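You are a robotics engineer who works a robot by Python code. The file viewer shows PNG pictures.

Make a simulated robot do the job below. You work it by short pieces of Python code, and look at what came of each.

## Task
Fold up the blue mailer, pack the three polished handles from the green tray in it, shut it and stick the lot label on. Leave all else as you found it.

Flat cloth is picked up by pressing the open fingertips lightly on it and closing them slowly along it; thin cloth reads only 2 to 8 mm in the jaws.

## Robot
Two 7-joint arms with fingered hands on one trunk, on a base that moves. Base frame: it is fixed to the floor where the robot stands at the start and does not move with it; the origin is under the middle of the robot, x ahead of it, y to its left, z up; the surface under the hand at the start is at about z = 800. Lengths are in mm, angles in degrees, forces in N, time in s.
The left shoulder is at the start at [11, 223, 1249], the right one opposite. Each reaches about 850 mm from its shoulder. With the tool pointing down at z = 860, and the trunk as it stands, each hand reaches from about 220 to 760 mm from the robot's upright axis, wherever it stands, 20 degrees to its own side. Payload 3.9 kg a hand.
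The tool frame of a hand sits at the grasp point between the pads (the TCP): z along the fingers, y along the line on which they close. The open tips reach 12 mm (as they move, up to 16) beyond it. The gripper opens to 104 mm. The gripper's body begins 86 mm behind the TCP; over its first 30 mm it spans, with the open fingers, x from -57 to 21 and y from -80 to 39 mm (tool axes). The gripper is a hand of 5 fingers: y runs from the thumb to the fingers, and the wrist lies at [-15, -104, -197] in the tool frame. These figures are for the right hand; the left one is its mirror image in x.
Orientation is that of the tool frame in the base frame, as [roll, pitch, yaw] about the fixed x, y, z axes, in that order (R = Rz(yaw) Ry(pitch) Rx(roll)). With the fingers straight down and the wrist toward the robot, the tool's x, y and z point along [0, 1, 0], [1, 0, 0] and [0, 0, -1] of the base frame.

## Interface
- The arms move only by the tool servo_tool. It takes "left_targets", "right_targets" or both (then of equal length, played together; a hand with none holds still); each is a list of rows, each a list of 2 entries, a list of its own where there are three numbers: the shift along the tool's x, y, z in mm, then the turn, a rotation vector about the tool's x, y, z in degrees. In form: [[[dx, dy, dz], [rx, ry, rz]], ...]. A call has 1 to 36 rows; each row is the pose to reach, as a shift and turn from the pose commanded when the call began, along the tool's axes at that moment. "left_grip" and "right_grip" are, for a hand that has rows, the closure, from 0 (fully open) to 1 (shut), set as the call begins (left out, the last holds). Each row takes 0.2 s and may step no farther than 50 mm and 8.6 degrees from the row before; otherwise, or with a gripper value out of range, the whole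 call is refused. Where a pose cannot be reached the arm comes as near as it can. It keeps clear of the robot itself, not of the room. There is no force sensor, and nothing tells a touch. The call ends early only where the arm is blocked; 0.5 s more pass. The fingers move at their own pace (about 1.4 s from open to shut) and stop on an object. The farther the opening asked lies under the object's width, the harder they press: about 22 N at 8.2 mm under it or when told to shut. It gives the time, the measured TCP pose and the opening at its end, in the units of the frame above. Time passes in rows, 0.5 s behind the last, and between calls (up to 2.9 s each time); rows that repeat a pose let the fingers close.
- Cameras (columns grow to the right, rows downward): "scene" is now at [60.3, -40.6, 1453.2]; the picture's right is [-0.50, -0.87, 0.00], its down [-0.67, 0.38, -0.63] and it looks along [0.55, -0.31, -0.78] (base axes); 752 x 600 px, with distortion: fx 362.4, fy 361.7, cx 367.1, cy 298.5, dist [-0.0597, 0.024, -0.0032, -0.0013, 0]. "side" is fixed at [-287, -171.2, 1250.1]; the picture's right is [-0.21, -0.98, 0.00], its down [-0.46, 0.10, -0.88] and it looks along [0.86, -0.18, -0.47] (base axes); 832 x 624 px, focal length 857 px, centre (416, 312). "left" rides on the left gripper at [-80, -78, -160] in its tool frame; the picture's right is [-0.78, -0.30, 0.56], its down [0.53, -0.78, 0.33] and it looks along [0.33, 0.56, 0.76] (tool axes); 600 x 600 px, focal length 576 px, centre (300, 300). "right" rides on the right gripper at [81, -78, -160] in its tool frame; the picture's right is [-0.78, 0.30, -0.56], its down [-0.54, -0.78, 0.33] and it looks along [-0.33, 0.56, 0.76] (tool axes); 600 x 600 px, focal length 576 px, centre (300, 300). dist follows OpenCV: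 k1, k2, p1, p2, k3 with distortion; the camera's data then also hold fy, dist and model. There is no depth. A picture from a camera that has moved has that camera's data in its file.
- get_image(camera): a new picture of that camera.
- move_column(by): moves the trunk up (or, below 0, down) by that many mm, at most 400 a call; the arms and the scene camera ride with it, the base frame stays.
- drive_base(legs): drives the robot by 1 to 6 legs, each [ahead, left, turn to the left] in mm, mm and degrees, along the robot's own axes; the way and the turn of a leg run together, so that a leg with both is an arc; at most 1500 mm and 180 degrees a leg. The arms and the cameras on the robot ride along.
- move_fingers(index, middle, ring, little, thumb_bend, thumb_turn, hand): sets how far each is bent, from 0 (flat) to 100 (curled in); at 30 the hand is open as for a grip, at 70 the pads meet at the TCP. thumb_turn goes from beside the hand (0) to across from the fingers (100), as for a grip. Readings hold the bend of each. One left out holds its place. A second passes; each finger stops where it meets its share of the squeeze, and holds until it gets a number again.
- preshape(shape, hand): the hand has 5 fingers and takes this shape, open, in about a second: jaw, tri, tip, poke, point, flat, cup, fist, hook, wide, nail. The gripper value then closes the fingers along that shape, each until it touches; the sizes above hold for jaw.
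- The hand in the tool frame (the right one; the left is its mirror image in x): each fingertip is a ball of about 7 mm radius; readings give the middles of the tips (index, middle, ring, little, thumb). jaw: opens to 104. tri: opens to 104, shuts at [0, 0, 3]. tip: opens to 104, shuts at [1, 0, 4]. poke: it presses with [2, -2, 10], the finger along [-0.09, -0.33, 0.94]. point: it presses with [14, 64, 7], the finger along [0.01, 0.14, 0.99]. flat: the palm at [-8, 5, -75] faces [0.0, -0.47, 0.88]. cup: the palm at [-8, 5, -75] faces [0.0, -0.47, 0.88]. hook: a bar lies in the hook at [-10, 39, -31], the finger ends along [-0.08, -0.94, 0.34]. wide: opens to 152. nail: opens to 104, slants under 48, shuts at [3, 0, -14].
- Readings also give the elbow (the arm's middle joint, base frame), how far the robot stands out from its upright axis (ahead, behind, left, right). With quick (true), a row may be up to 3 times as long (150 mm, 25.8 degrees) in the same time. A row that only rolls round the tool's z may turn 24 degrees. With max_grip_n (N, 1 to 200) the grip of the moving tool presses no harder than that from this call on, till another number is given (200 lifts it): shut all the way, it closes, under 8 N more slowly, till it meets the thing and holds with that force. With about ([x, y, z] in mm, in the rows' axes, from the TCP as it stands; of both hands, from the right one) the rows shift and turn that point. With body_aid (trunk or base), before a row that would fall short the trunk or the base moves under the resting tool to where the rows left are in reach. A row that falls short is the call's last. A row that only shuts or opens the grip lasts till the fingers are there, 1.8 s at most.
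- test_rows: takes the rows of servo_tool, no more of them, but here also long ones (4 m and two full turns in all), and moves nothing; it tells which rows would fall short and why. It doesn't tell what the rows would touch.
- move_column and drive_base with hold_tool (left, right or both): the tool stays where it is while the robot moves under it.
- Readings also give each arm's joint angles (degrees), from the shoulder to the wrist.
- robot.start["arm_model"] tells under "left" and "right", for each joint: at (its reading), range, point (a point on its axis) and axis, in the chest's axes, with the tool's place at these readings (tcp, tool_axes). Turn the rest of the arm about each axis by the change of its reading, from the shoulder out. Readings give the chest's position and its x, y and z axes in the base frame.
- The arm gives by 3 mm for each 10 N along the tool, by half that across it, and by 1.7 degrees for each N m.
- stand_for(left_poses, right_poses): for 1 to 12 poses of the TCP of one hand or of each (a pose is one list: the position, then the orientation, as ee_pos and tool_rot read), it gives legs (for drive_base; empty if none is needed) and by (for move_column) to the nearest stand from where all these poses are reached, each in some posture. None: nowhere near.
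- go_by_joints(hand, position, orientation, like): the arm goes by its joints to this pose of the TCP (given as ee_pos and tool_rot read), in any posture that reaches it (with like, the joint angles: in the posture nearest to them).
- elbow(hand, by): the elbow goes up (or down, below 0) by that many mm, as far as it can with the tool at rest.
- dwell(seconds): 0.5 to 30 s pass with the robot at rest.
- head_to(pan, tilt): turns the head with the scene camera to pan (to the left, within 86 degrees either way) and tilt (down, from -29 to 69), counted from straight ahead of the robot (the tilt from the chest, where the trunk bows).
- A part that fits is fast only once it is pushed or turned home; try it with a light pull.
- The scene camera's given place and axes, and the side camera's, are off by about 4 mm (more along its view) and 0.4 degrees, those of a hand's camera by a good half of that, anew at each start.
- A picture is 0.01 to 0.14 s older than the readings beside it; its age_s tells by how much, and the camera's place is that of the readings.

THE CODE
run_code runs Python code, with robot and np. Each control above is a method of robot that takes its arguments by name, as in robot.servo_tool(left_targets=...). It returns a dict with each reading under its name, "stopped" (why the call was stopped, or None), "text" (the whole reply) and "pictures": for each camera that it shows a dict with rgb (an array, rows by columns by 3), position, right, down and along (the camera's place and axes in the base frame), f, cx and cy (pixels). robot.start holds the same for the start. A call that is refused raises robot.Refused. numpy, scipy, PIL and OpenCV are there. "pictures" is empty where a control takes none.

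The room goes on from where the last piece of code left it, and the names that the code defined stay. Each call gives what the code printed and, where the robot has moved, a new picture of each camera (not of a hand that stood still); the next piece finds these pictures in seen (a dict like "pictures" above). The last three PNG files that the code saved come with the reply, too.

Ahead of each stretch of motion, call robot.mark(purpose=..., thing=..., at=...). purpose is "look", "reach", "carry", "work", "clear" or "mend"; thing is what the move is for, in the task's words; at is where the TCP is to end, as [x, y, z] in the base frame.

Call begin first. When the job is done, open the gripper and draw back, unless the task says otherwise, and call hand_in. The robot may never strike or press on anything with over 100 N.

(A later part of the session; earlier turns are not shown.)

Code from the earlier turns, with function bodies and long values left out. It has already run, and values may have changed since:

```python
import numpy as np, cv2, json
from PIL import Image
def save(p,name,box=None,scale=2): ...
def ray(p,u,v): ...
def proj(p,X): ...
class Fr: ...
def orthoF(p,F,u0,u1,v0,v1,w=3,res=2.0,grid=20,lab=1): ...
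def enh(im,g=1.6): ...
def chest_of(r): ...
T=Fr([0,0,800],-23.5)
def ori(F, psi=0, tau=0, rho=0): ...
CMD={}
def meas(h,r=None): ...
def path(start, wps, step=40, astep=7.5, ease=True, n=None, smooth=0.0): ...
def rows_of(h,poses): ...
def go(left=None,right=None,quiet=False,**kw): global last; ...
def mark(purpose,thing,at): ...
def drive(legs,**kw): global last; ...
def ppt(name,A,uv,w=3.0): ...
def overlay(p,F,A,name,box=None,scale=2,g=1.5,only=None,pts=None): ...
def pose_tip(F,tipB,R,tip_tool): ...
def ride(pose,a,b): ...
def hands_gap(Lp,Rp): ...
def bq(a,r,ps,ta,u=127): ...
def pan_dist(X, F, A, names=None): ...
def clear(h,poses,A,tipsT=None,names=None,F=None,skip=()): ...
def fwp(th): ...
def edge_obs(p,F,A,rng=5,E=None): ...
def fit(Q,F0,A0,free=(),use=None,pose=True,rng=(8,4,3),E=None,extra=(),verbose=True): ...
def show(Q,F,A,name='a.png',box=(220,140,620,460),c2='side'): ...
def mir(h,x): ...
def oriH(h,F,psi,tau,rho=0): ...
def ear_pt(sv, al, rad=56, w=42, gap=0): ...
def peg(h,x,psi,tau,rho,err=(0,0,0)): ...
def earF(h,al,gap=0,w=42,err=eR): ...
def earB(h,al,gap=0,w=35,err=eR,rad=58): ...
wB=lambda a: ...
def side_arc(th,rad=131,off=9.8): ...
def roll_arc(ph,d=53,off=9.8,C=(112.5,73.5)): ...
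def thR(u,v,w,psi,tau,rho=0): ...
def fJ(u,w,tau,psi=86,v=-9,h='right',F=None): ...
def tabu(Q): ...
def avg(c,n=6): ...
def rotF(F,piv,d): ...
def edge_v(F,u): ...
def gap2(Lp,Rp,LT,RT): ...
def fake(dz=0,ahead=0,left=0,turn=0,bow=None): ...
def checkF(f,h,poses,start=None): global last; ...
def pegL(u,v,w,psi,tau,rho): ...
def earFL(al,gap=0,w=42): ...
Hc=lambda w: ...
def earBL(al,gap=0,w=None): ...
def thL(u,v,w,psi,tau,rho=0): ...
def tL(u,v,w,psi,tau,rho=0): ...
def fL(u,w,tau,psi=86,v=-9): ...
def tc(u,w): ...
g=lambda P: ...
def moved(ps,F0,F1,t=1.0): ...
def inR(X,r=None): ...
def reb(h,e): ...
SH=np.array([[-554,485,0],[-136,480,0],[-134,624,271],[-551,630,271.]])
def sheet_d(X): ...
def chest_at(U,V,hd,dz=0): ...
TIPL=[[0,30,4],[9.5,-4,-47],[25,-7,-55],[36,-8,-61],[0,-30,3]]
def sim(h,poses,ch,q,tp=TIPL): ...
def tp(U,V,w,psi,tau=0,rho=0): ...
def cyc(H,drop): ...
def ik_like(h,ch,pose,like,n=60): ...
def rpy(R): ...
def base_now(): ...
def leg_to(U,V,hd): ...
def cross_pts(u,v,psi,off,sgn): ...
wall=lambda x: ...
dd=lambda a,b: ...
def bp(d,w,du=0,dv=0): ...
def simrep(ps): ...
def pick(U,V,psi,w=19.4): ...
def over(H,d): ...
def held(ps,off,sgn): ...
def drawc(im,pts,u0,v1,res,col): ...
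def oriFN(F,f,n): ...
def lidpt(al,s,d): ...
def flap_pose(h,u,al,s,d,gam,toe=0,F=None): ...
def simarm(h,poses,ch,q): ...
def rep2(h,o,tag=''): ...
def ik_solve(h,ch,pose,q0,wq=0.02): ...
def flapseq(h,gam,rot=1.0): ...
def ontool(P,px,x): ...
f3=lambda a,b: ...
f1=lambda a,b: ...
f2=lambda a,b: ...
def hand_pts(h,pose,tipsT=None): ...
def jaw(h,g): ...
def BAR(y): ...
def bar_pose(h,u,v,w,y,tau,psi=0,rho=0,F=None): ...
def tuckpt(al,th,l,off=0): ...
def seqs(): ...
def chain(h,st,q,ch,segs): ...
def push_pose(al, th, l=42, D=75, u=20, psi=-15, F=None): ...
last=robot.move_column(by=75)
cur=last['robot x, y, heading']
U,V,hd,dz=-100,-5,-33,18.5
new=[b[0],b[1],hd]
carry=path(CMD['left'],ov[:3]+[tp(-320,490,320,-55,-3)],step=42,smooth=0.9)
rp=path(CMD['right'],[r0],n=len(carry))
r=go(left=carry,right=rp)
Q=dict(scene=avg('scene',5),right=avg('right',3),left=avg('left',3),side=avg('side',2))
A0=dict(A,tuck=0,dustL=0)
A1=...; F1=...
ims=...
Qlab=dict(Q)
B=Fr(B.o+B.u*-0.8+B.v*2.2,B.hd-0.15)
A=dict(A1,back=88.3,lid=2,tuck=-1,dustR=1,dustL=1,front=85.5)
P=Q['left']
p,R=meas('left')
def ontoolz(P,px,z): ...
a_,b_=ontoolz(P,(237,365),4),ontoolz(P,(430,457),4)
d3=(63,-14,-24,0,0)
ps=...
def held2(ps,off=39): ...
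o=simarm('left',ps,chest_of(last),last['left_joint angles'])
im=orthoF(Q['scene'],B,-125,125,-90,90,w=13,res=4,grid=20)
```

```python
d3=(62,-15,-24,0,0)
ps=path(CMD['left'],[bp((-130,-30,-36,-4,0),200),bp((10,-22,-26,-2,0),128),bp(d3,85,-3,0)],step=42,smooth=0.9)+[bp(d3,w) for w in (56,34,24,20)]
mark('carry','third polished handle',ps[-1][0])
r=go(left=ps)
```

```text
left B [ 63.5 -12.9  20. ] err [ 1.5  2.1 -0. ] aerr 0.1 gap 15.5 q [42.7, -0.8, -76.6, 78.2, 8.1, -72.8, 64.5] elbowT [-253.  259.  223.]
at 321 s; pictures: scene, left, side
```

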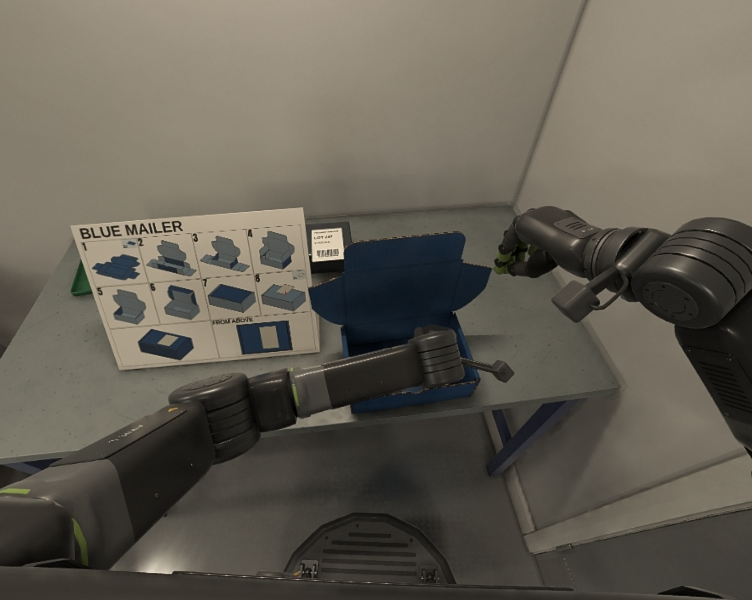

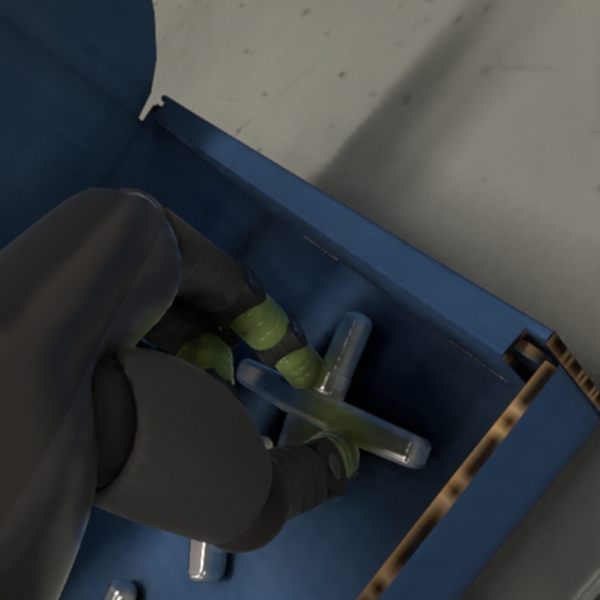

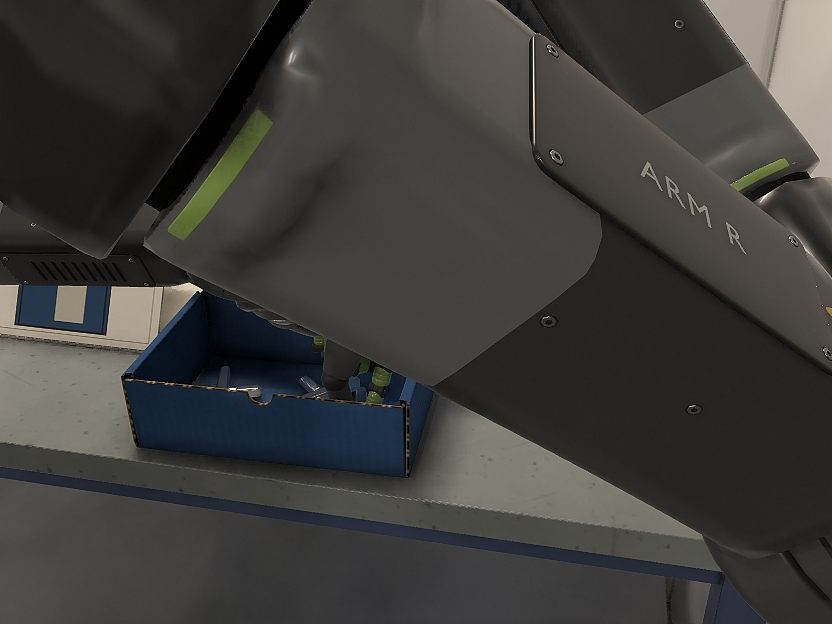

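```python
PP=np.array([0,0,4.])
def tuck_pose(al,th,tau,l=53,u=-5,dv=0,dw=0):
    v,w=tuckpt(al,th,l); return pose_tip(B,[u,v+dv,w+dw],ori(B,0,tau),PP)
rel=[bp(d3,20),bp(d3,21),bp(d3,34)]
up=[bp(d3,66),bp(d3,98,-6,0)]
A_L=bar_pose('left',187,80,183,0,0)
lp=path(up[-1],[bp((-20,-18,-16,0,0),122),bp((-185,-5,-3,0,0),118),(A_L[0]+B.R@[-6,-40,8],A_L[1]),A_L],step=42,smooth=0.7)
T0=tuck_pose(90,0,-25)
rp=path(CMD['right'],[tuck_pose(90,0,-25,u=25,dv=-28,dw=36),tuck_pose(90,0,-25,dv=-4,dw=24),T0],n=len(lp),smooth=0.5)
TS=[[0,12,4],[9.5,-4,-50],[25,-7,-57],[36,-8,-63],[0,-13,3]]
print(len(lp),clear('left',rel+up,A,TIPL),clear('left',lp,A,TS),clear('right',rp,A,jaw('right',0.55)))
print(hands_gap(lp,rp),'sheet',min(sheet_d(c)-r_ for x in lp for c,r_ in hand_pts('left',x,TS)))
rep2('left',simarm('left',rel+up+lp,chest_of(last),last['left_joint angles'])); rep2('right',simarm('right',rp,chest_of(last),last['right_joint angles']))
# check the sheet's right edge from the stored pictures
for c in ('scene','left'): print(c,[proj(Qlab[c],T.W(x-[0,0,1.6])).round() for x in SH[1:3]])
```

```text
10 {'floor': (5.7, 0, 23), 'front': (18.8, 0, 14), 'inR': (21.6, 0, 7), 'topR': (22.2, 0, 7), 'outR': (27.4, 0, 7)} {'dustL': (17.3, 9, 4), 'topL': (33.4, 4, 23), 'outL': (35.0, 4, 23), 'inL': (35.0, 4, 23), 'earFL': (39.0, 4, 23)} {'tuck': (16.8, 9, 22), 'lid': (39.0, 9, 23), 'dustR': (107.2, 9, 22), 'dustL': (107.6, 9, 23), 'back': (182.7, 9, 23)}
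(66, 'row', 2, (0, 10)) sheet 16.437413137470624
 left elbU -470..-255 elbz 227 wrU 43 reach 345..514 margin [104  22  70  23 146  18 100] q [ 40  36 -59 107  18 -84  68]
 right elbU 245..367 elbz 235 wrU 202 reach 275..359 margin [ 96  40 103   8 121  25 131] q [ 41  18 -44 118   4 -85  41]
scene [array([320., 352.]), array([302., 207.])]
left [array([521., 399.]), array([211., 161.])]
at 321 s; pictures: none, as the robot has not moved
```

```python
mark('clear','third polished handle',up[-1][0])
r=go(left=rel+up,left_grip=0.55)
if not r['stopped']:
    mark('reach','tuck flap and dust flaps of the blue mailer',T0[0])
    r=go(left=lp,right=rp,left_grip=0.88,right_grip=0.6,max_grip_n=200)
    print(last['left_fingertips'],last['right_fingertips'],last['clock'])
```

```text
left B [ 57.5 -11.8  99.9] err [1.5 3.2 1.9] aerr 0.1 gap 46.9 q [47.5, 0.7, -72.4, 89.3, 13.1, -84.4, 61.9] elbowT [-258.  283.  249.]
left B [-209.1   82.    97.9] err [0.9 2.  1.2] aerr 0.4 gap 12.4 q [40.0, 35.4, -57.6, 107.3, 18.2, -84.2, 67.1] elbowT [-459.  255.  259.]
right B [ -6.1  76.8 279.6] err [-1.1  1.5 -0.5] aerr 0.1 gap 39.9 q [40.7, 16.9, -43.1, 118.2, 4.1, -84.9, 40.3] elbowT [243. 169. 231.]
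[[-1.7, 12.8, 3.4], [9.3, -2.9, -47.2], [25.0, -7.3, -54.5], [36.1, -7.9, -61.4], [-0.6, -14.0, 3.3]] [[5.7, 28.3, 4.6], [-10.6, 27.2, 4.3], [-27.5, 28.2, 0.0], [-41.6, 31.1, -11.7], [-0.1, -28.7, 3.1]] 326.2
at 326 s; pictures: scene, right, left, side
```

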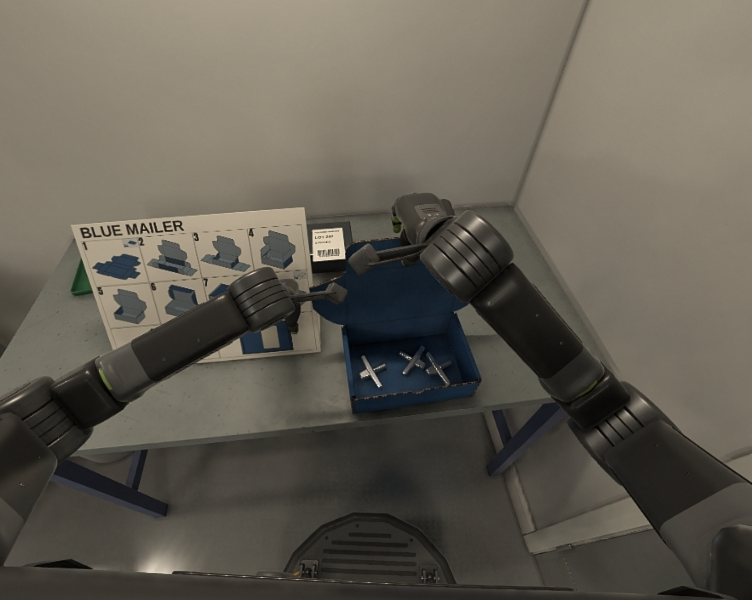

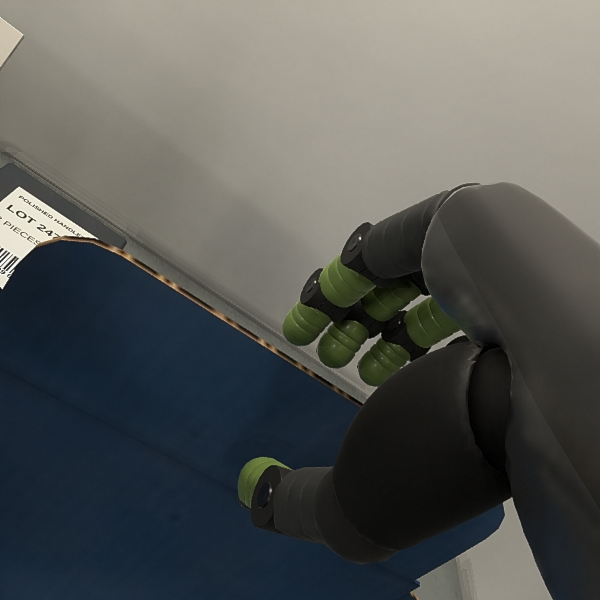

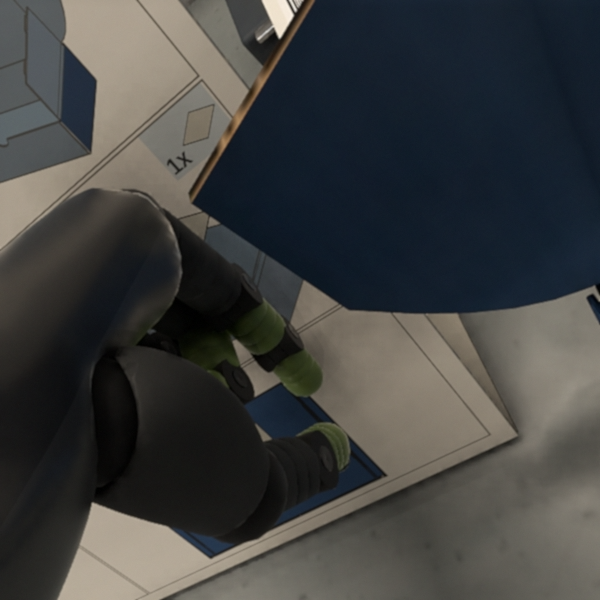

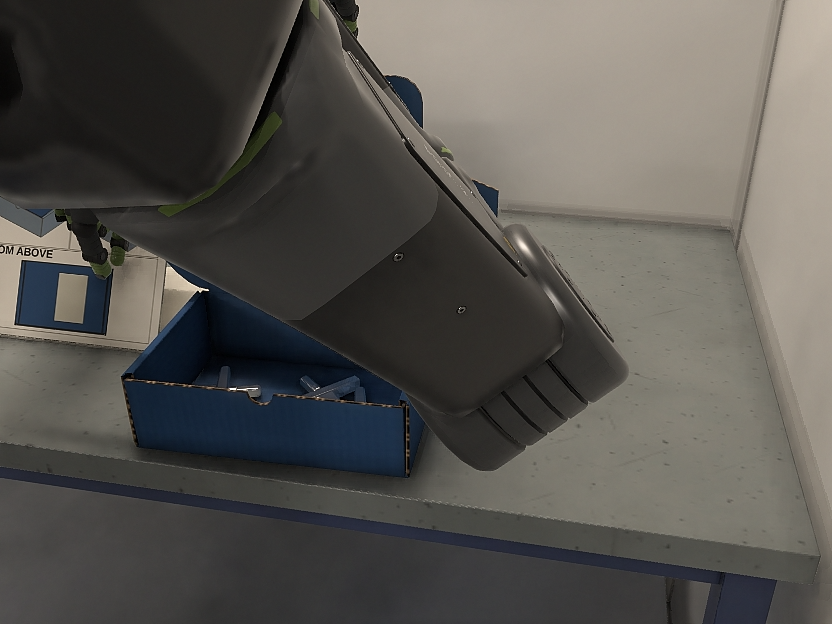

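```python
Q=dict(scene=avg('scene',3),right=avg('right',3),left=avg('left',3))
F1,A1=fit(Q,B,A,free=('lid','tuck','dustL'),use=['right','left'],pose=False)
fold=[tuck_pose(90,th,-25-0.40*th,dw=-3*min(1,th/20)*(1-0.5*th/100)) for th in (5,13,24,36,49,62,75,87,96,101)]
print(hands_gap([CMD['left']],fold)); rep2('right',simarm('right',fold,chest_of(last),last['right_joint angles']))
mark('work','tuck flap of the blue mailer',fold[-1][0])
r=go(right=[T0]*3,right_grip=1.0,quiet=True)
print(last['right_finger_gap'],last['right_fingertips'])
if last['right_finger_gap']<8:
    r=go(right=fold); print(last['right_fingertips'],last['clock'])
```

```text
shift [0. 0. 0.] {'lid': 1.4, 'tuck': -1.0, 'dustL': 0.0} {'right': 17, 'left': 10} med 0.3
(80, 'row', 9, (10, 7))
 right elbU 243..266 elbz 161 wrU 50 reach 312..369 margin [70 42 99 16 87 32 84] q [  4  23 -45 116 -77 -39  88]
0.0 [[8.2, 2.6, 4.6], [-11.1, 4.3, 2.8], [-28.4, 4.4, 1.9], [-41.7, 4.9, -11.9], [1.2, -8.4, 3.6]]
right B [ -7.9  20.7 223.5] err [-2.9 -0.6  9.9] aerr 2.0 gap 0.0 q [5.9, 23.7, -47.3, 115.8, -78.1, -41.1, 88.7] elbowT [249.  -6. 163.]
[[7.7, 3.8, 4.0], [-11.2, 5.9, 2.5], [-28.4, 4.4, 1.9], [-42.1, 3.1, -13.0], [1.2, -8.4, 3.6]] 331.1
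at 331 s; pictures: scene, right, side
```

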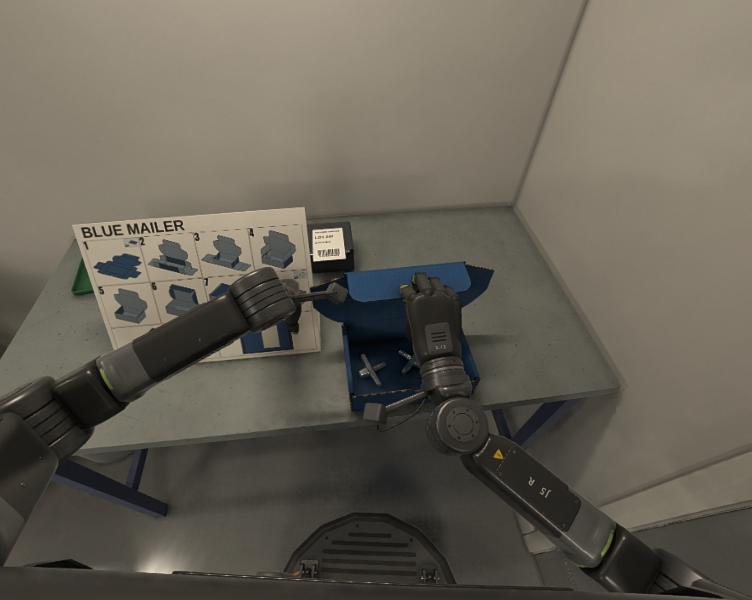

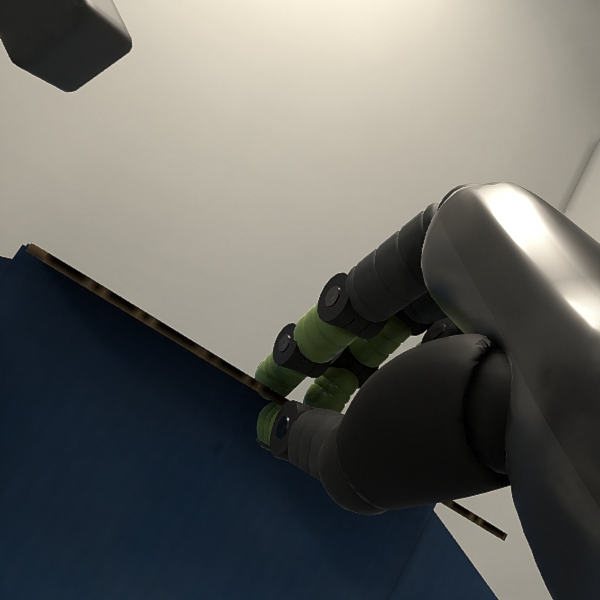

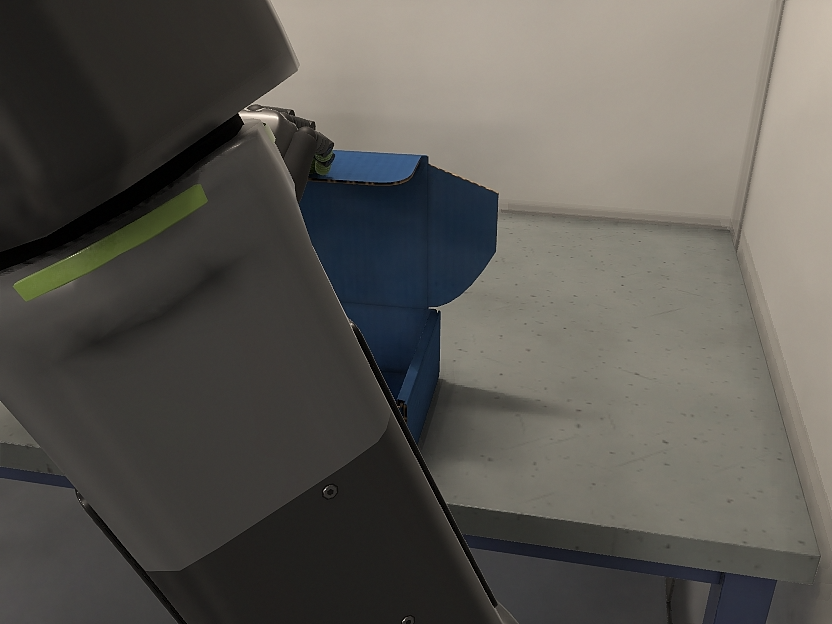

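```python
print(last['text'][:900])
Q=dict(scene=avg('scene',3),right=avg('right',3),left=avg('left',3),side=avg('side',3))
F1,A1=fit(Q,B,dict(A,tuck=90),free=('lid','tuck','dustL','dustR'),use=['scene','right','left','side'])
ims=[overlay(Q['scene'],F1,A1,None,(290,200,530,440),3),overlay(Q['side'],F1,A1,None,(260,100,560,400),2.4),overlay(Q['left'],F1,A1,None,None,1.2)]
Image.fromarray(np.hstack(ims)[:,:2000]).save('a.png')
```

```text
clock: 331.1
left_ee_pos: [520.0, -35.7, 897.6]
left_tool_rot: [-179.9, 0.3, 67.9]
left_finger_gap: 12.4
left_shape: tip
left_bend: [65.0, 93.0, 95.0, 96.0, 65.0, 100.0]
left_fingertips: [[-1.7, 12.8, 3.4], [9.3, -2.9, -47.2], [25.0, -7.3, -54.5], [36.1, -7.9, -61.4], [-0.6, -14.0, 3.3]]
left_joint angles: [40.0, 35.2, -57.7, 107.2, 18.1, -84.3, 67.1]
left_elbow: [414.4, 316.0, 1060.5]
right_ee_pos: [390.4, -198.7, 1021.9]
right_tool_rot: [112.7, 0.4, 67.6]
right_finger_gap: 0.0
right_shape: jaw
right_bend: [70.0, 71.0, 71.0, 72.0, 69.0, 100.0]
right_fingertips: [[7.7, 3.8, 4.0], [-11.2, 5.9, 2.5], [-28.4, 4.4, 1.9], [-42.1, 3.1, -13.0], [1.2, -8.4, 3.6]]
right_joint angles: [5.9, 23.7, -47.3, 115.8, -78.1, -41.1, 88.7]
right_elbow: [-104.2, -225.8, 962.8]
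right joints allow a turn about the tool's z of: [60.0, -300.0]
trunk travel left (down, up): [-378.0, 13.0]
robot x, y, heading: [36
shift [ 0.48  0.2  -0.03] {'lid': 4.8, 'tuck': 88.9, 'dustL': -7.7, 'dustR': 0.7} {'scene': 51, 'right': 6, 'left': 9, 'side': 31} med 0.74
at 331 s; pictures: a.png
```

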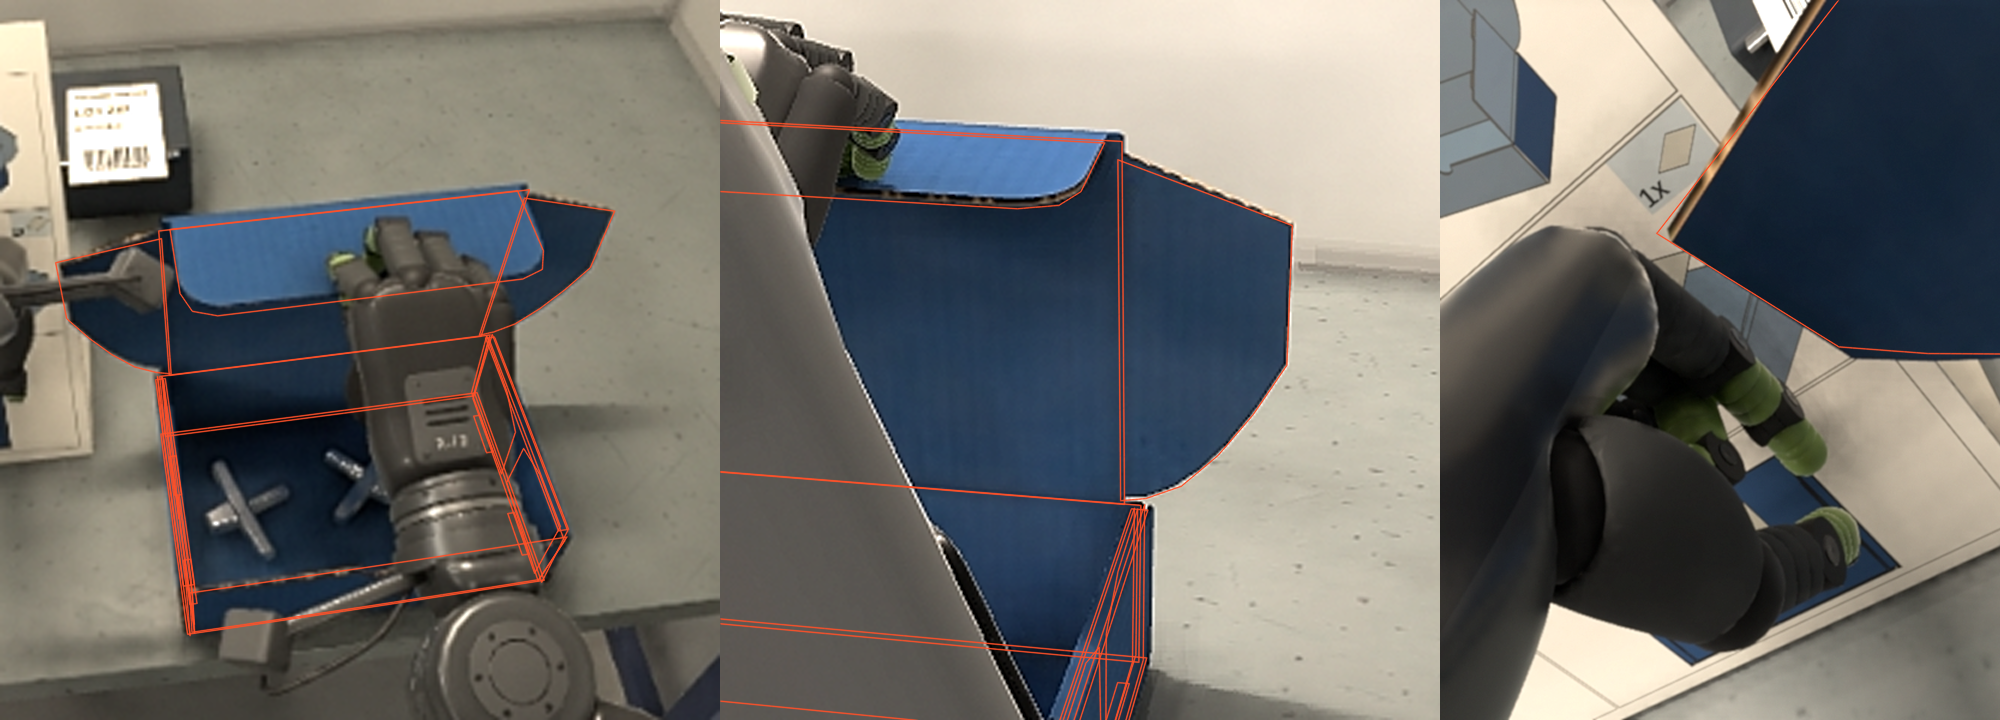

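```python
more=[tuck_pose(90,103,-66,dw=-8,dv=1),tuck_pose(90,104,-67,dw=-11,dv=2)]
back=[tuck_pose(90,95,-64,dw=-3),tuck_pose(90,80,-59),tuck_pose(90,64,-54)]
o1=(back[-1][0]-back[-1][1][:,2]*26,ori(B,0,-50))
A_R=bar_pose('right',187,78,183,0,0)
rp=path(o1,[(B.W([110,-15,262]),ori(B,3,-32)),(B.W([205,5,170]),ori(B,2,-10)),(A_R[0]+B.R@[6,-35,12],A_R[1]),A_R],step=42,smooth=0.7)
A2=dict(A,tuck=60)
print(len(rp),clear('right',[back[-1],o1],A2,jaw('right',.6)),clear('right',rp,A2,jaw('right',.75)),hands_gap([CMD['left']],more+back+rp))
rep2('right',simarm('right',more+back+[o1]+rp,chest_of(last),last['right_joint angles']))
mark('work','tuck flap of the blue mailer',more[-1][0])
r=go(right=more)
if not r['stopped']:
    mark('clear','tuck flap of the blue mailer',o1[0])
    r=go(right=back+[o1],right_grip=0.6)
if not r['stopped']:
    mark('reach','right dust flap of the blue mailer',A_R[0])
    r=go(right=rp,right_grip=0.88)
print(last['clock'])
```

```text
10 {'tuck': (14.8, 0, 20), 'lid': (45.6, 0, 20), 'dustR': (97.1, 0, 22), 'dustL': (106.5, 0, 19), 'back': (154.4, 0, 23)} {'tuck': (9.7, 1, 20), 'dustR': (17.6, 9, 4), 'lid': (60.0, 9, 10), 'outR': (80.7, 9, 19), 'topR': (82.2, 9, 19)} (80, 'row', 0, (10, 7))
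 right elbU 246..403 elbz 162 wrU 265 reach 269..484 margin [71 47 99  7 81 52 76] q [ 40  41 -45  87  41 -60  22]
right B [ -6.4  21.5 213.1] err [-1.4 -2.4 11.8] aerr 2.4 gap 0.0 q [5.8, 23.5, -47.9, 112.4, -85.5, -41.2, 96.0] elbowT [249.  -9. 162.]
right B [ -5.4   5.5 264.9] err [-0.4  0.4  0.5] aerr 0.3 gap 35.3 q [14.8, 25.0, -47.7, 132.4, -34.8, -60.1, 53.1] elbowT [262.  36. 174.]
right B [209.5  79.1  94.6] err [-0.5  1.1 -2.1] aerr 0.1 gap 12.3 q [40.4, 41.3, -45.2, 88.4, 40.9, -60.0, 23.4] elbowT [359. 111. 281.]
335.8
at 336 s; pictures: scene, right, side
```

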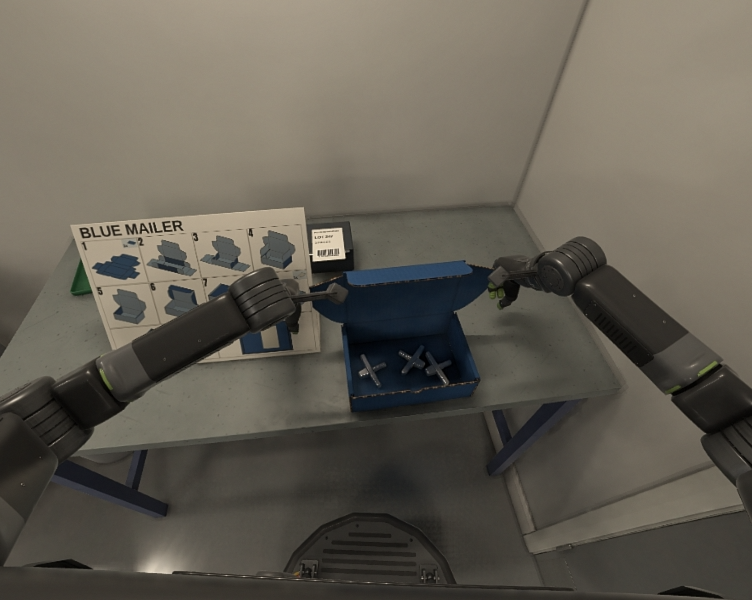

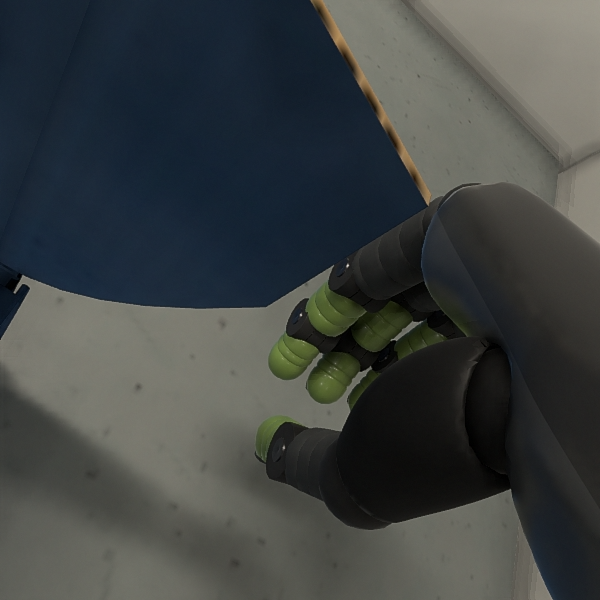

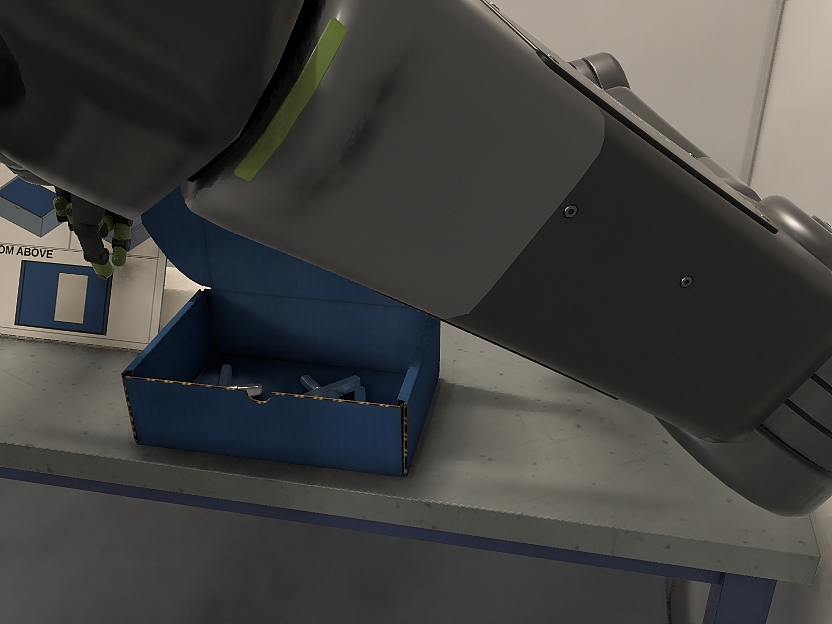

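```python
Q=dict(scene=avg('scene',4),right=avg('right',3),left=avg('left',3),side=avg('side',3))
F1,A1=fit(Q,B,dict(A,tuck=60),free=('lid','tuck','dustL','dustR'),use=['scene','side'])
F2,A2=fit(Q,F1,A1,free=('lid','tuck'),use=['scene','side','left','right'])
for c in ('left','right'):
    Fx,Ax=fit(Q,F2,A2,free=('lid',),use=[c]); k='dust'+c[0].upper(); s=-1 if c=='left' else 1
    p,R=meas(c); X=Fx.W(ppt(k,Ax,[[s*171,215],[s*171,271]],1.5)); print(c,'edge in tool',((X-p)@R).round(1),'B',B.L(X).round(1))
ims=[overlay(Q['scene'],F2,A2,None,(290,200,530,440),2.5),overlay(Q['left'],F2,A2,None,None,1),overlay(Q['right'],F2,A2,None,None,1)]
Image.fromarray(np.hstack(ims)[:,:2000]).save('a.png')
```

```text
shift [ 3.66  0.89 -0.47] {'lid': 4.3, 'tuck': 59.1, 'dustL': -2.5, 'dustR': -5.0} {'scene': 85, 'side': 52} med 0.92
shift [-0.77 -0.65  0.29] {'lid': 2.8, 'tuck': 62.8} {'scene': 86, 'side': 50, 'left': 10, 'right': 6} med 0.93
shift [ 6.16 14.05  4.87] {'lid': 2.5} {'left': 10} med 0.24
left edge in tool [[-39.1   0.4 -42.2]
 [-39.3  -0.6 -98.2]] B [[-167.9   80.9  139.5]
 [-167.8   80.1  195.5]]
shift [-14.04  18.46  -8.41] {'lid': 2.6} {'right': 10} med 0.33
right edge in tool [[  39.3   -3.   -45. ]
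 [  39.4   -3.8 -101. ]] B [[170.2  76.  139.5]
 [170.1  75.1 195.5]]
at 336 s; pictures: a.png
```

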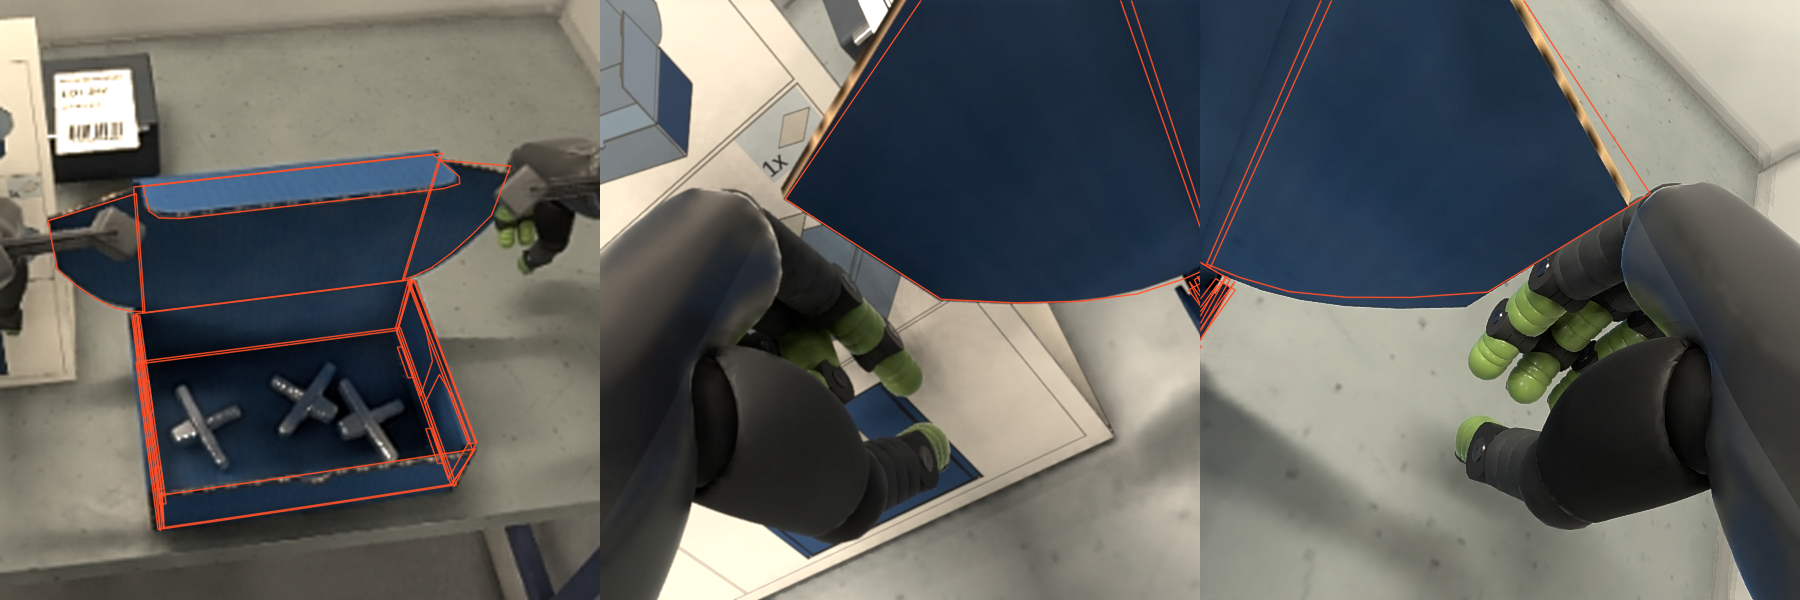

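```python
Bc=B   # frame in which the two hands stand symmetric about the lid
arc=[(179,0),(171,3),(164,17),(157,32),(148,45),(137,55),(124,63),(112,66),(105,67)]
LA=[bar_pose('left',u,80-x,179,0,0) for u,x in arc]; RA=[bar_pose('right',u,76-x,181,0,0) for u,x in arc]
Ae=dict(A2,dustL=92,dustR=92)
print(hands_gap(LA,RA),clear('left',LA[-1:],Ae),clear('right',RA[-1:],Ae))
t=robot.test_rows(left_targets=rows_of('left',LA),right_targets=rows_of('right',RA)); print(t['text'][:400])
```

```text
(42, 'row', 8, (10, 10)) {'dustL': (-4.0, 0, 7), 'topL': (8.4, 0, 23), 'outL': (9.0, 0, 23), 'inL': (12.5, 0, 23), 'earBL': (16.1, 0, 19)} {'dustR': (-3.9, 0, 7), 'topR': (9.1, 0, 19), 'outR': (10.4, 0, 19), 'inR': (12.0, 0, 19), 'earBR': (17.4, 0, 19)}
every row is in reach
left fingertips at the last pose, as now bent (base frame): [[440.0, -92.0, 887.0], [429.0, -77.0, 938.0], [431.0, -60.0, 945.0], [435.0, -49.0, 951.0], [415.0, -81.0, 888.0]]
right fingertips at the last pose, as now bent (base frame): [[345.0, -319.0, 888.0], [339.0, -334.0, 888.0], [333.0, -351.0, 892.0], [330.0, -364.0, 904.0], [318.0, -314.0, 889.0]]
at 336 s; pictures: scene, side
```

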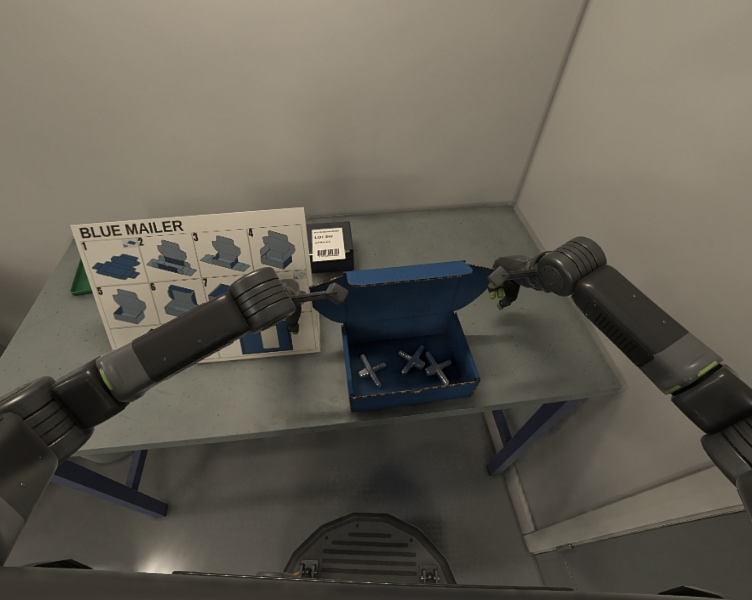

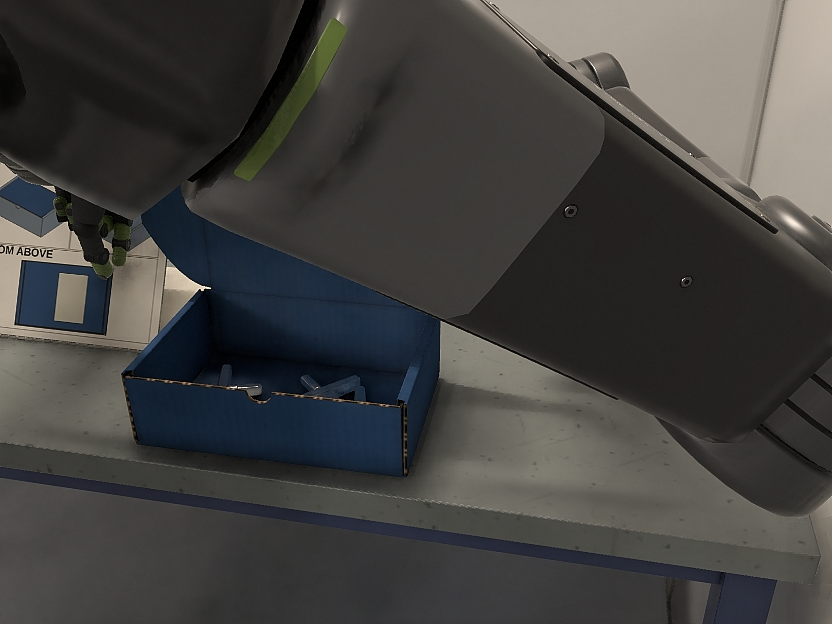

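```python
mark('work','dust flaps of the blue mailer',RA[-1][0])
r=go(left=LA,right=RA); print(last['clock'])
Q=dict(scene=avg('scene',4),right=avg('right',3),left=avg('left',3),side=avg('side',3))
F1,A1=fit(Q,F2,dict(A2,dustL=90,dustR=90),free=('lid','tuck','dustL','dustR'),use=['scene','side'])
ims=[overlay(Q['scene'],F1,A1,None,(290,200,530,440),2.5),overlay(Q['left'],F1,A1,None,None,1),overlay(Q['right'],F1,A1,None,None,1)]
Image.fromarray(np.hstack(ims)[:,:2000]).save('a.png')
```

```text
left B [-126.8   14.1   92.8] err [1.2 1.1 0.1] aerr 0.5 gap 12.4 q [38.9, 23.7, -65.1, 110.8, 9.1, -95.7, 75.6] elbowT [-394.  259.  229.]
right B [126.3  10.1  94.7] err [-1.7  1.1 -0. ] aerr 0.5 gap 12.3 q [31.5, 41.5, -46.3, 108.6, 28.6, -69.0, 39.1] elbowT [353.  77. 254.]
338.0
shift [-4.39  0.62 -1.35] {'lid': 0.3, 'tuck': 63.5, 'dustL': 90.0, 'dustR': 90.8} {'scene': 85, 'side': 52} med 0.52
at 338 s; pictures: scene, right, left, side, a.png
```

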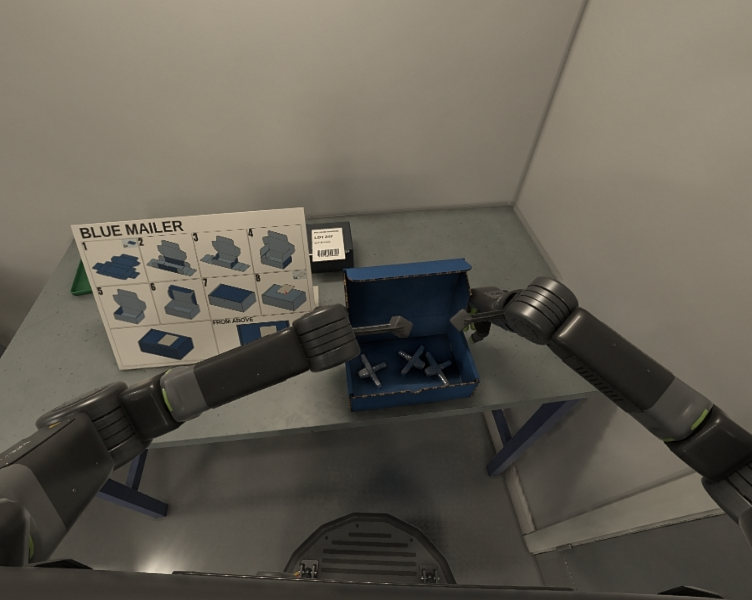

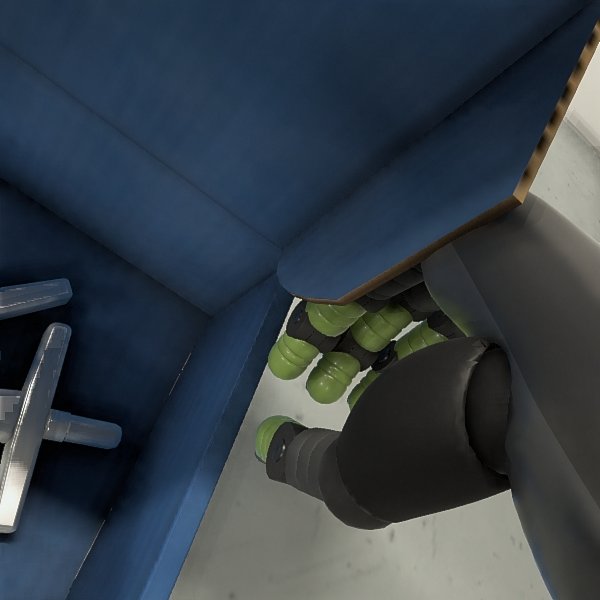

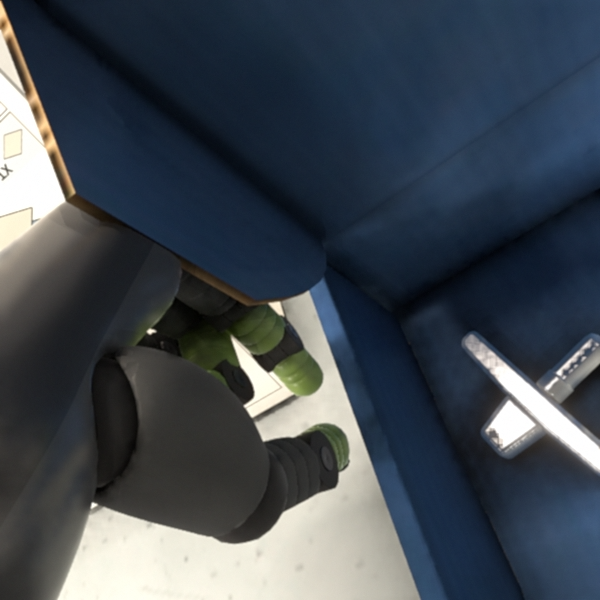

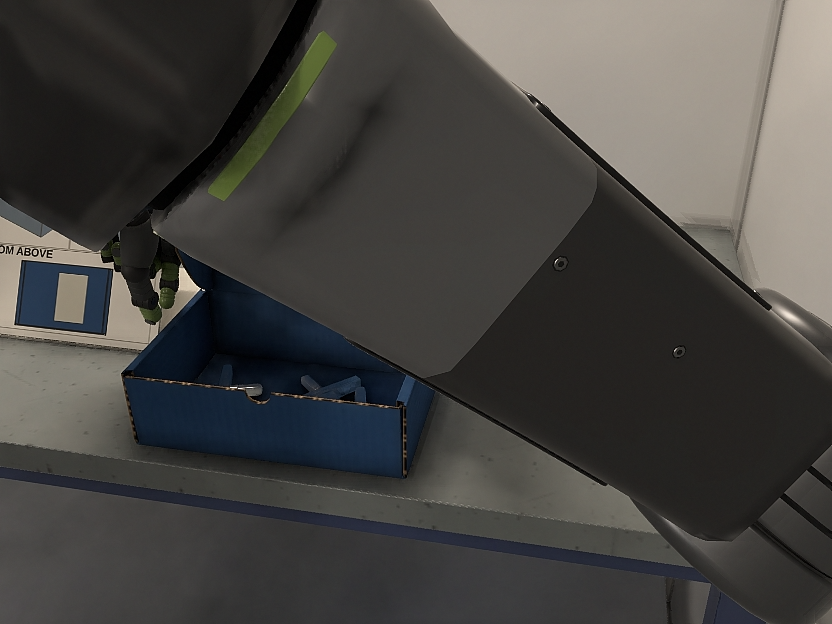

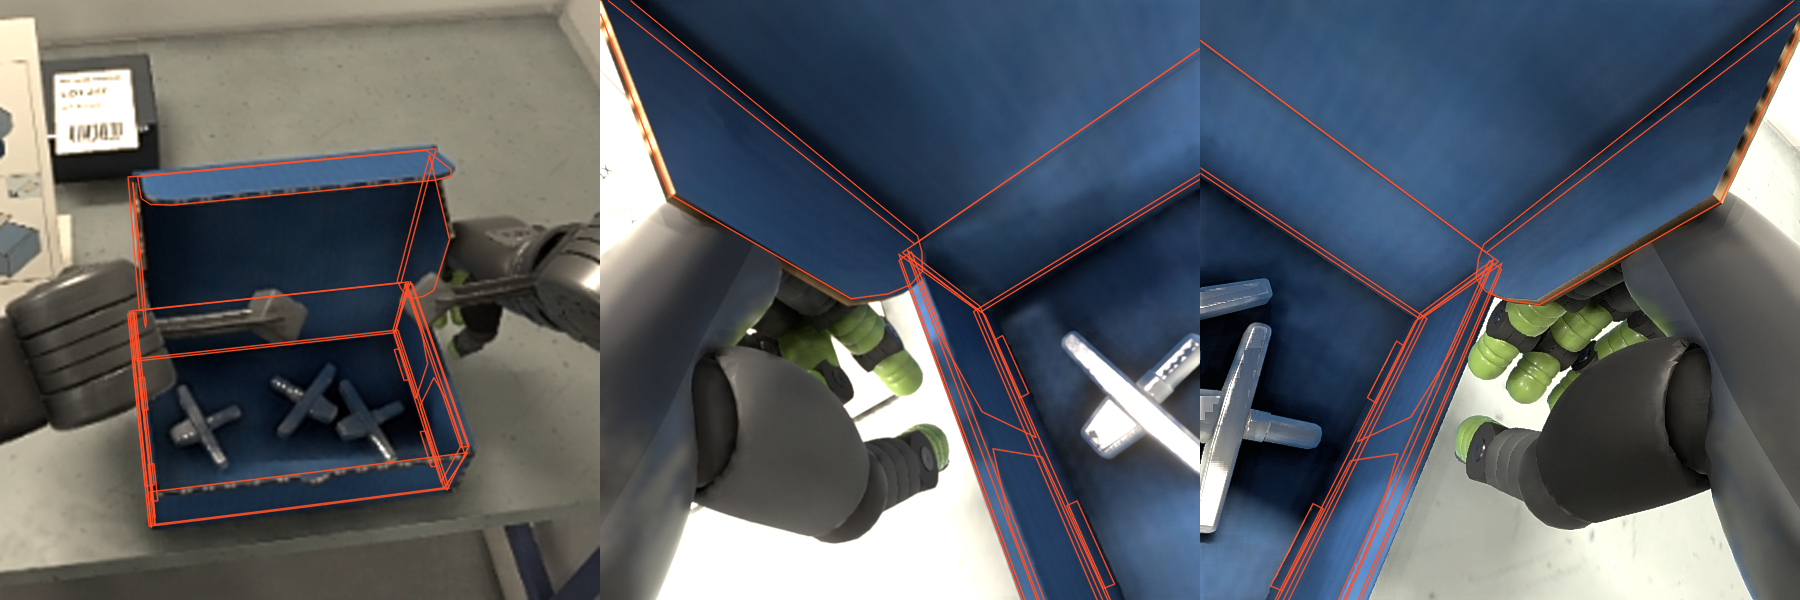

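```python
F2,A2=fit(Q,F1,A1,free=('lid','tuck','dustL','dustR'),use=['scene','side','left','right'],rng=(6,4,3))
for c in ('left','right'):
    k='dust'+c[0].upper(); s=-1 if c=='left' else 1
    Fx,Ax=fit(Q,F2,A2,free=('lid',k),use=[c],rng=(8,5,3))
    p,R=meas(c); X=Fx.W(ppt(k,Ax,[[s*171,215],[s*171,271],[s*108,292],[s*108,150]],0)); print(c,'outer face corners in tool',((X-p)@R).round(1).tolist(),'B',B.L(X).round(1).tolist())
print(B.L(F2.o),F2.hd-B.hd)
ims=[overlay(Q['left'],F2,A2,None,None,1.5),overlay(Q['right'],F2,A2,None,None,1.5)]
Image.fromarray(np.hstack(ims)[:,:2000]).save('a.png')
```

```text
shift [-0.42  0.    0.03] {'lid': 0.6, 'tuck': 62.5, 'dustL': 91.1, 'dustR': 92.5} {'scene': 86, 'side': 52, 'left': 12, 'right': 20} med 0.66
shift [ 5.22 -1.76  1.35] {'lid': -0.0, 'dustL': 88.8} {'left': 21} med 0.27
left outer face corners in tool [[-19.5, 3.7, -48.4], [-19.8, 5.8, -104.4], [-21.5, 69.5, -123.0], [-20.8, 64.3, 18.9]] B [[-107.5, 17.5, 141.3], [-107.5, 19.2, 197.3], [-106.0, 82.7, 216.4], [-106.1, 78.5, 74.5]]
shift [-0.14 -3.45  0.17] {'lid': -0.4, 'dustR': 93.0} {'right': 23} med 0.21
right outer face corners in tool [[22.2, 3.7, -46.8], [22.6, 6.0, -102.8], [18.0, 69.7, -121.2], [17.1, 63.8, 20.7]] B [[104.4, 13.6, 141.7], [104.4, 15.6, 197.7], [109.3, 79.1, 216.4], [109.1, 74.0, 74.5]]
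[-1.92920431  0.8894659   0.        ] -1.501000395440773
at 338 s; pictures: a.png
```

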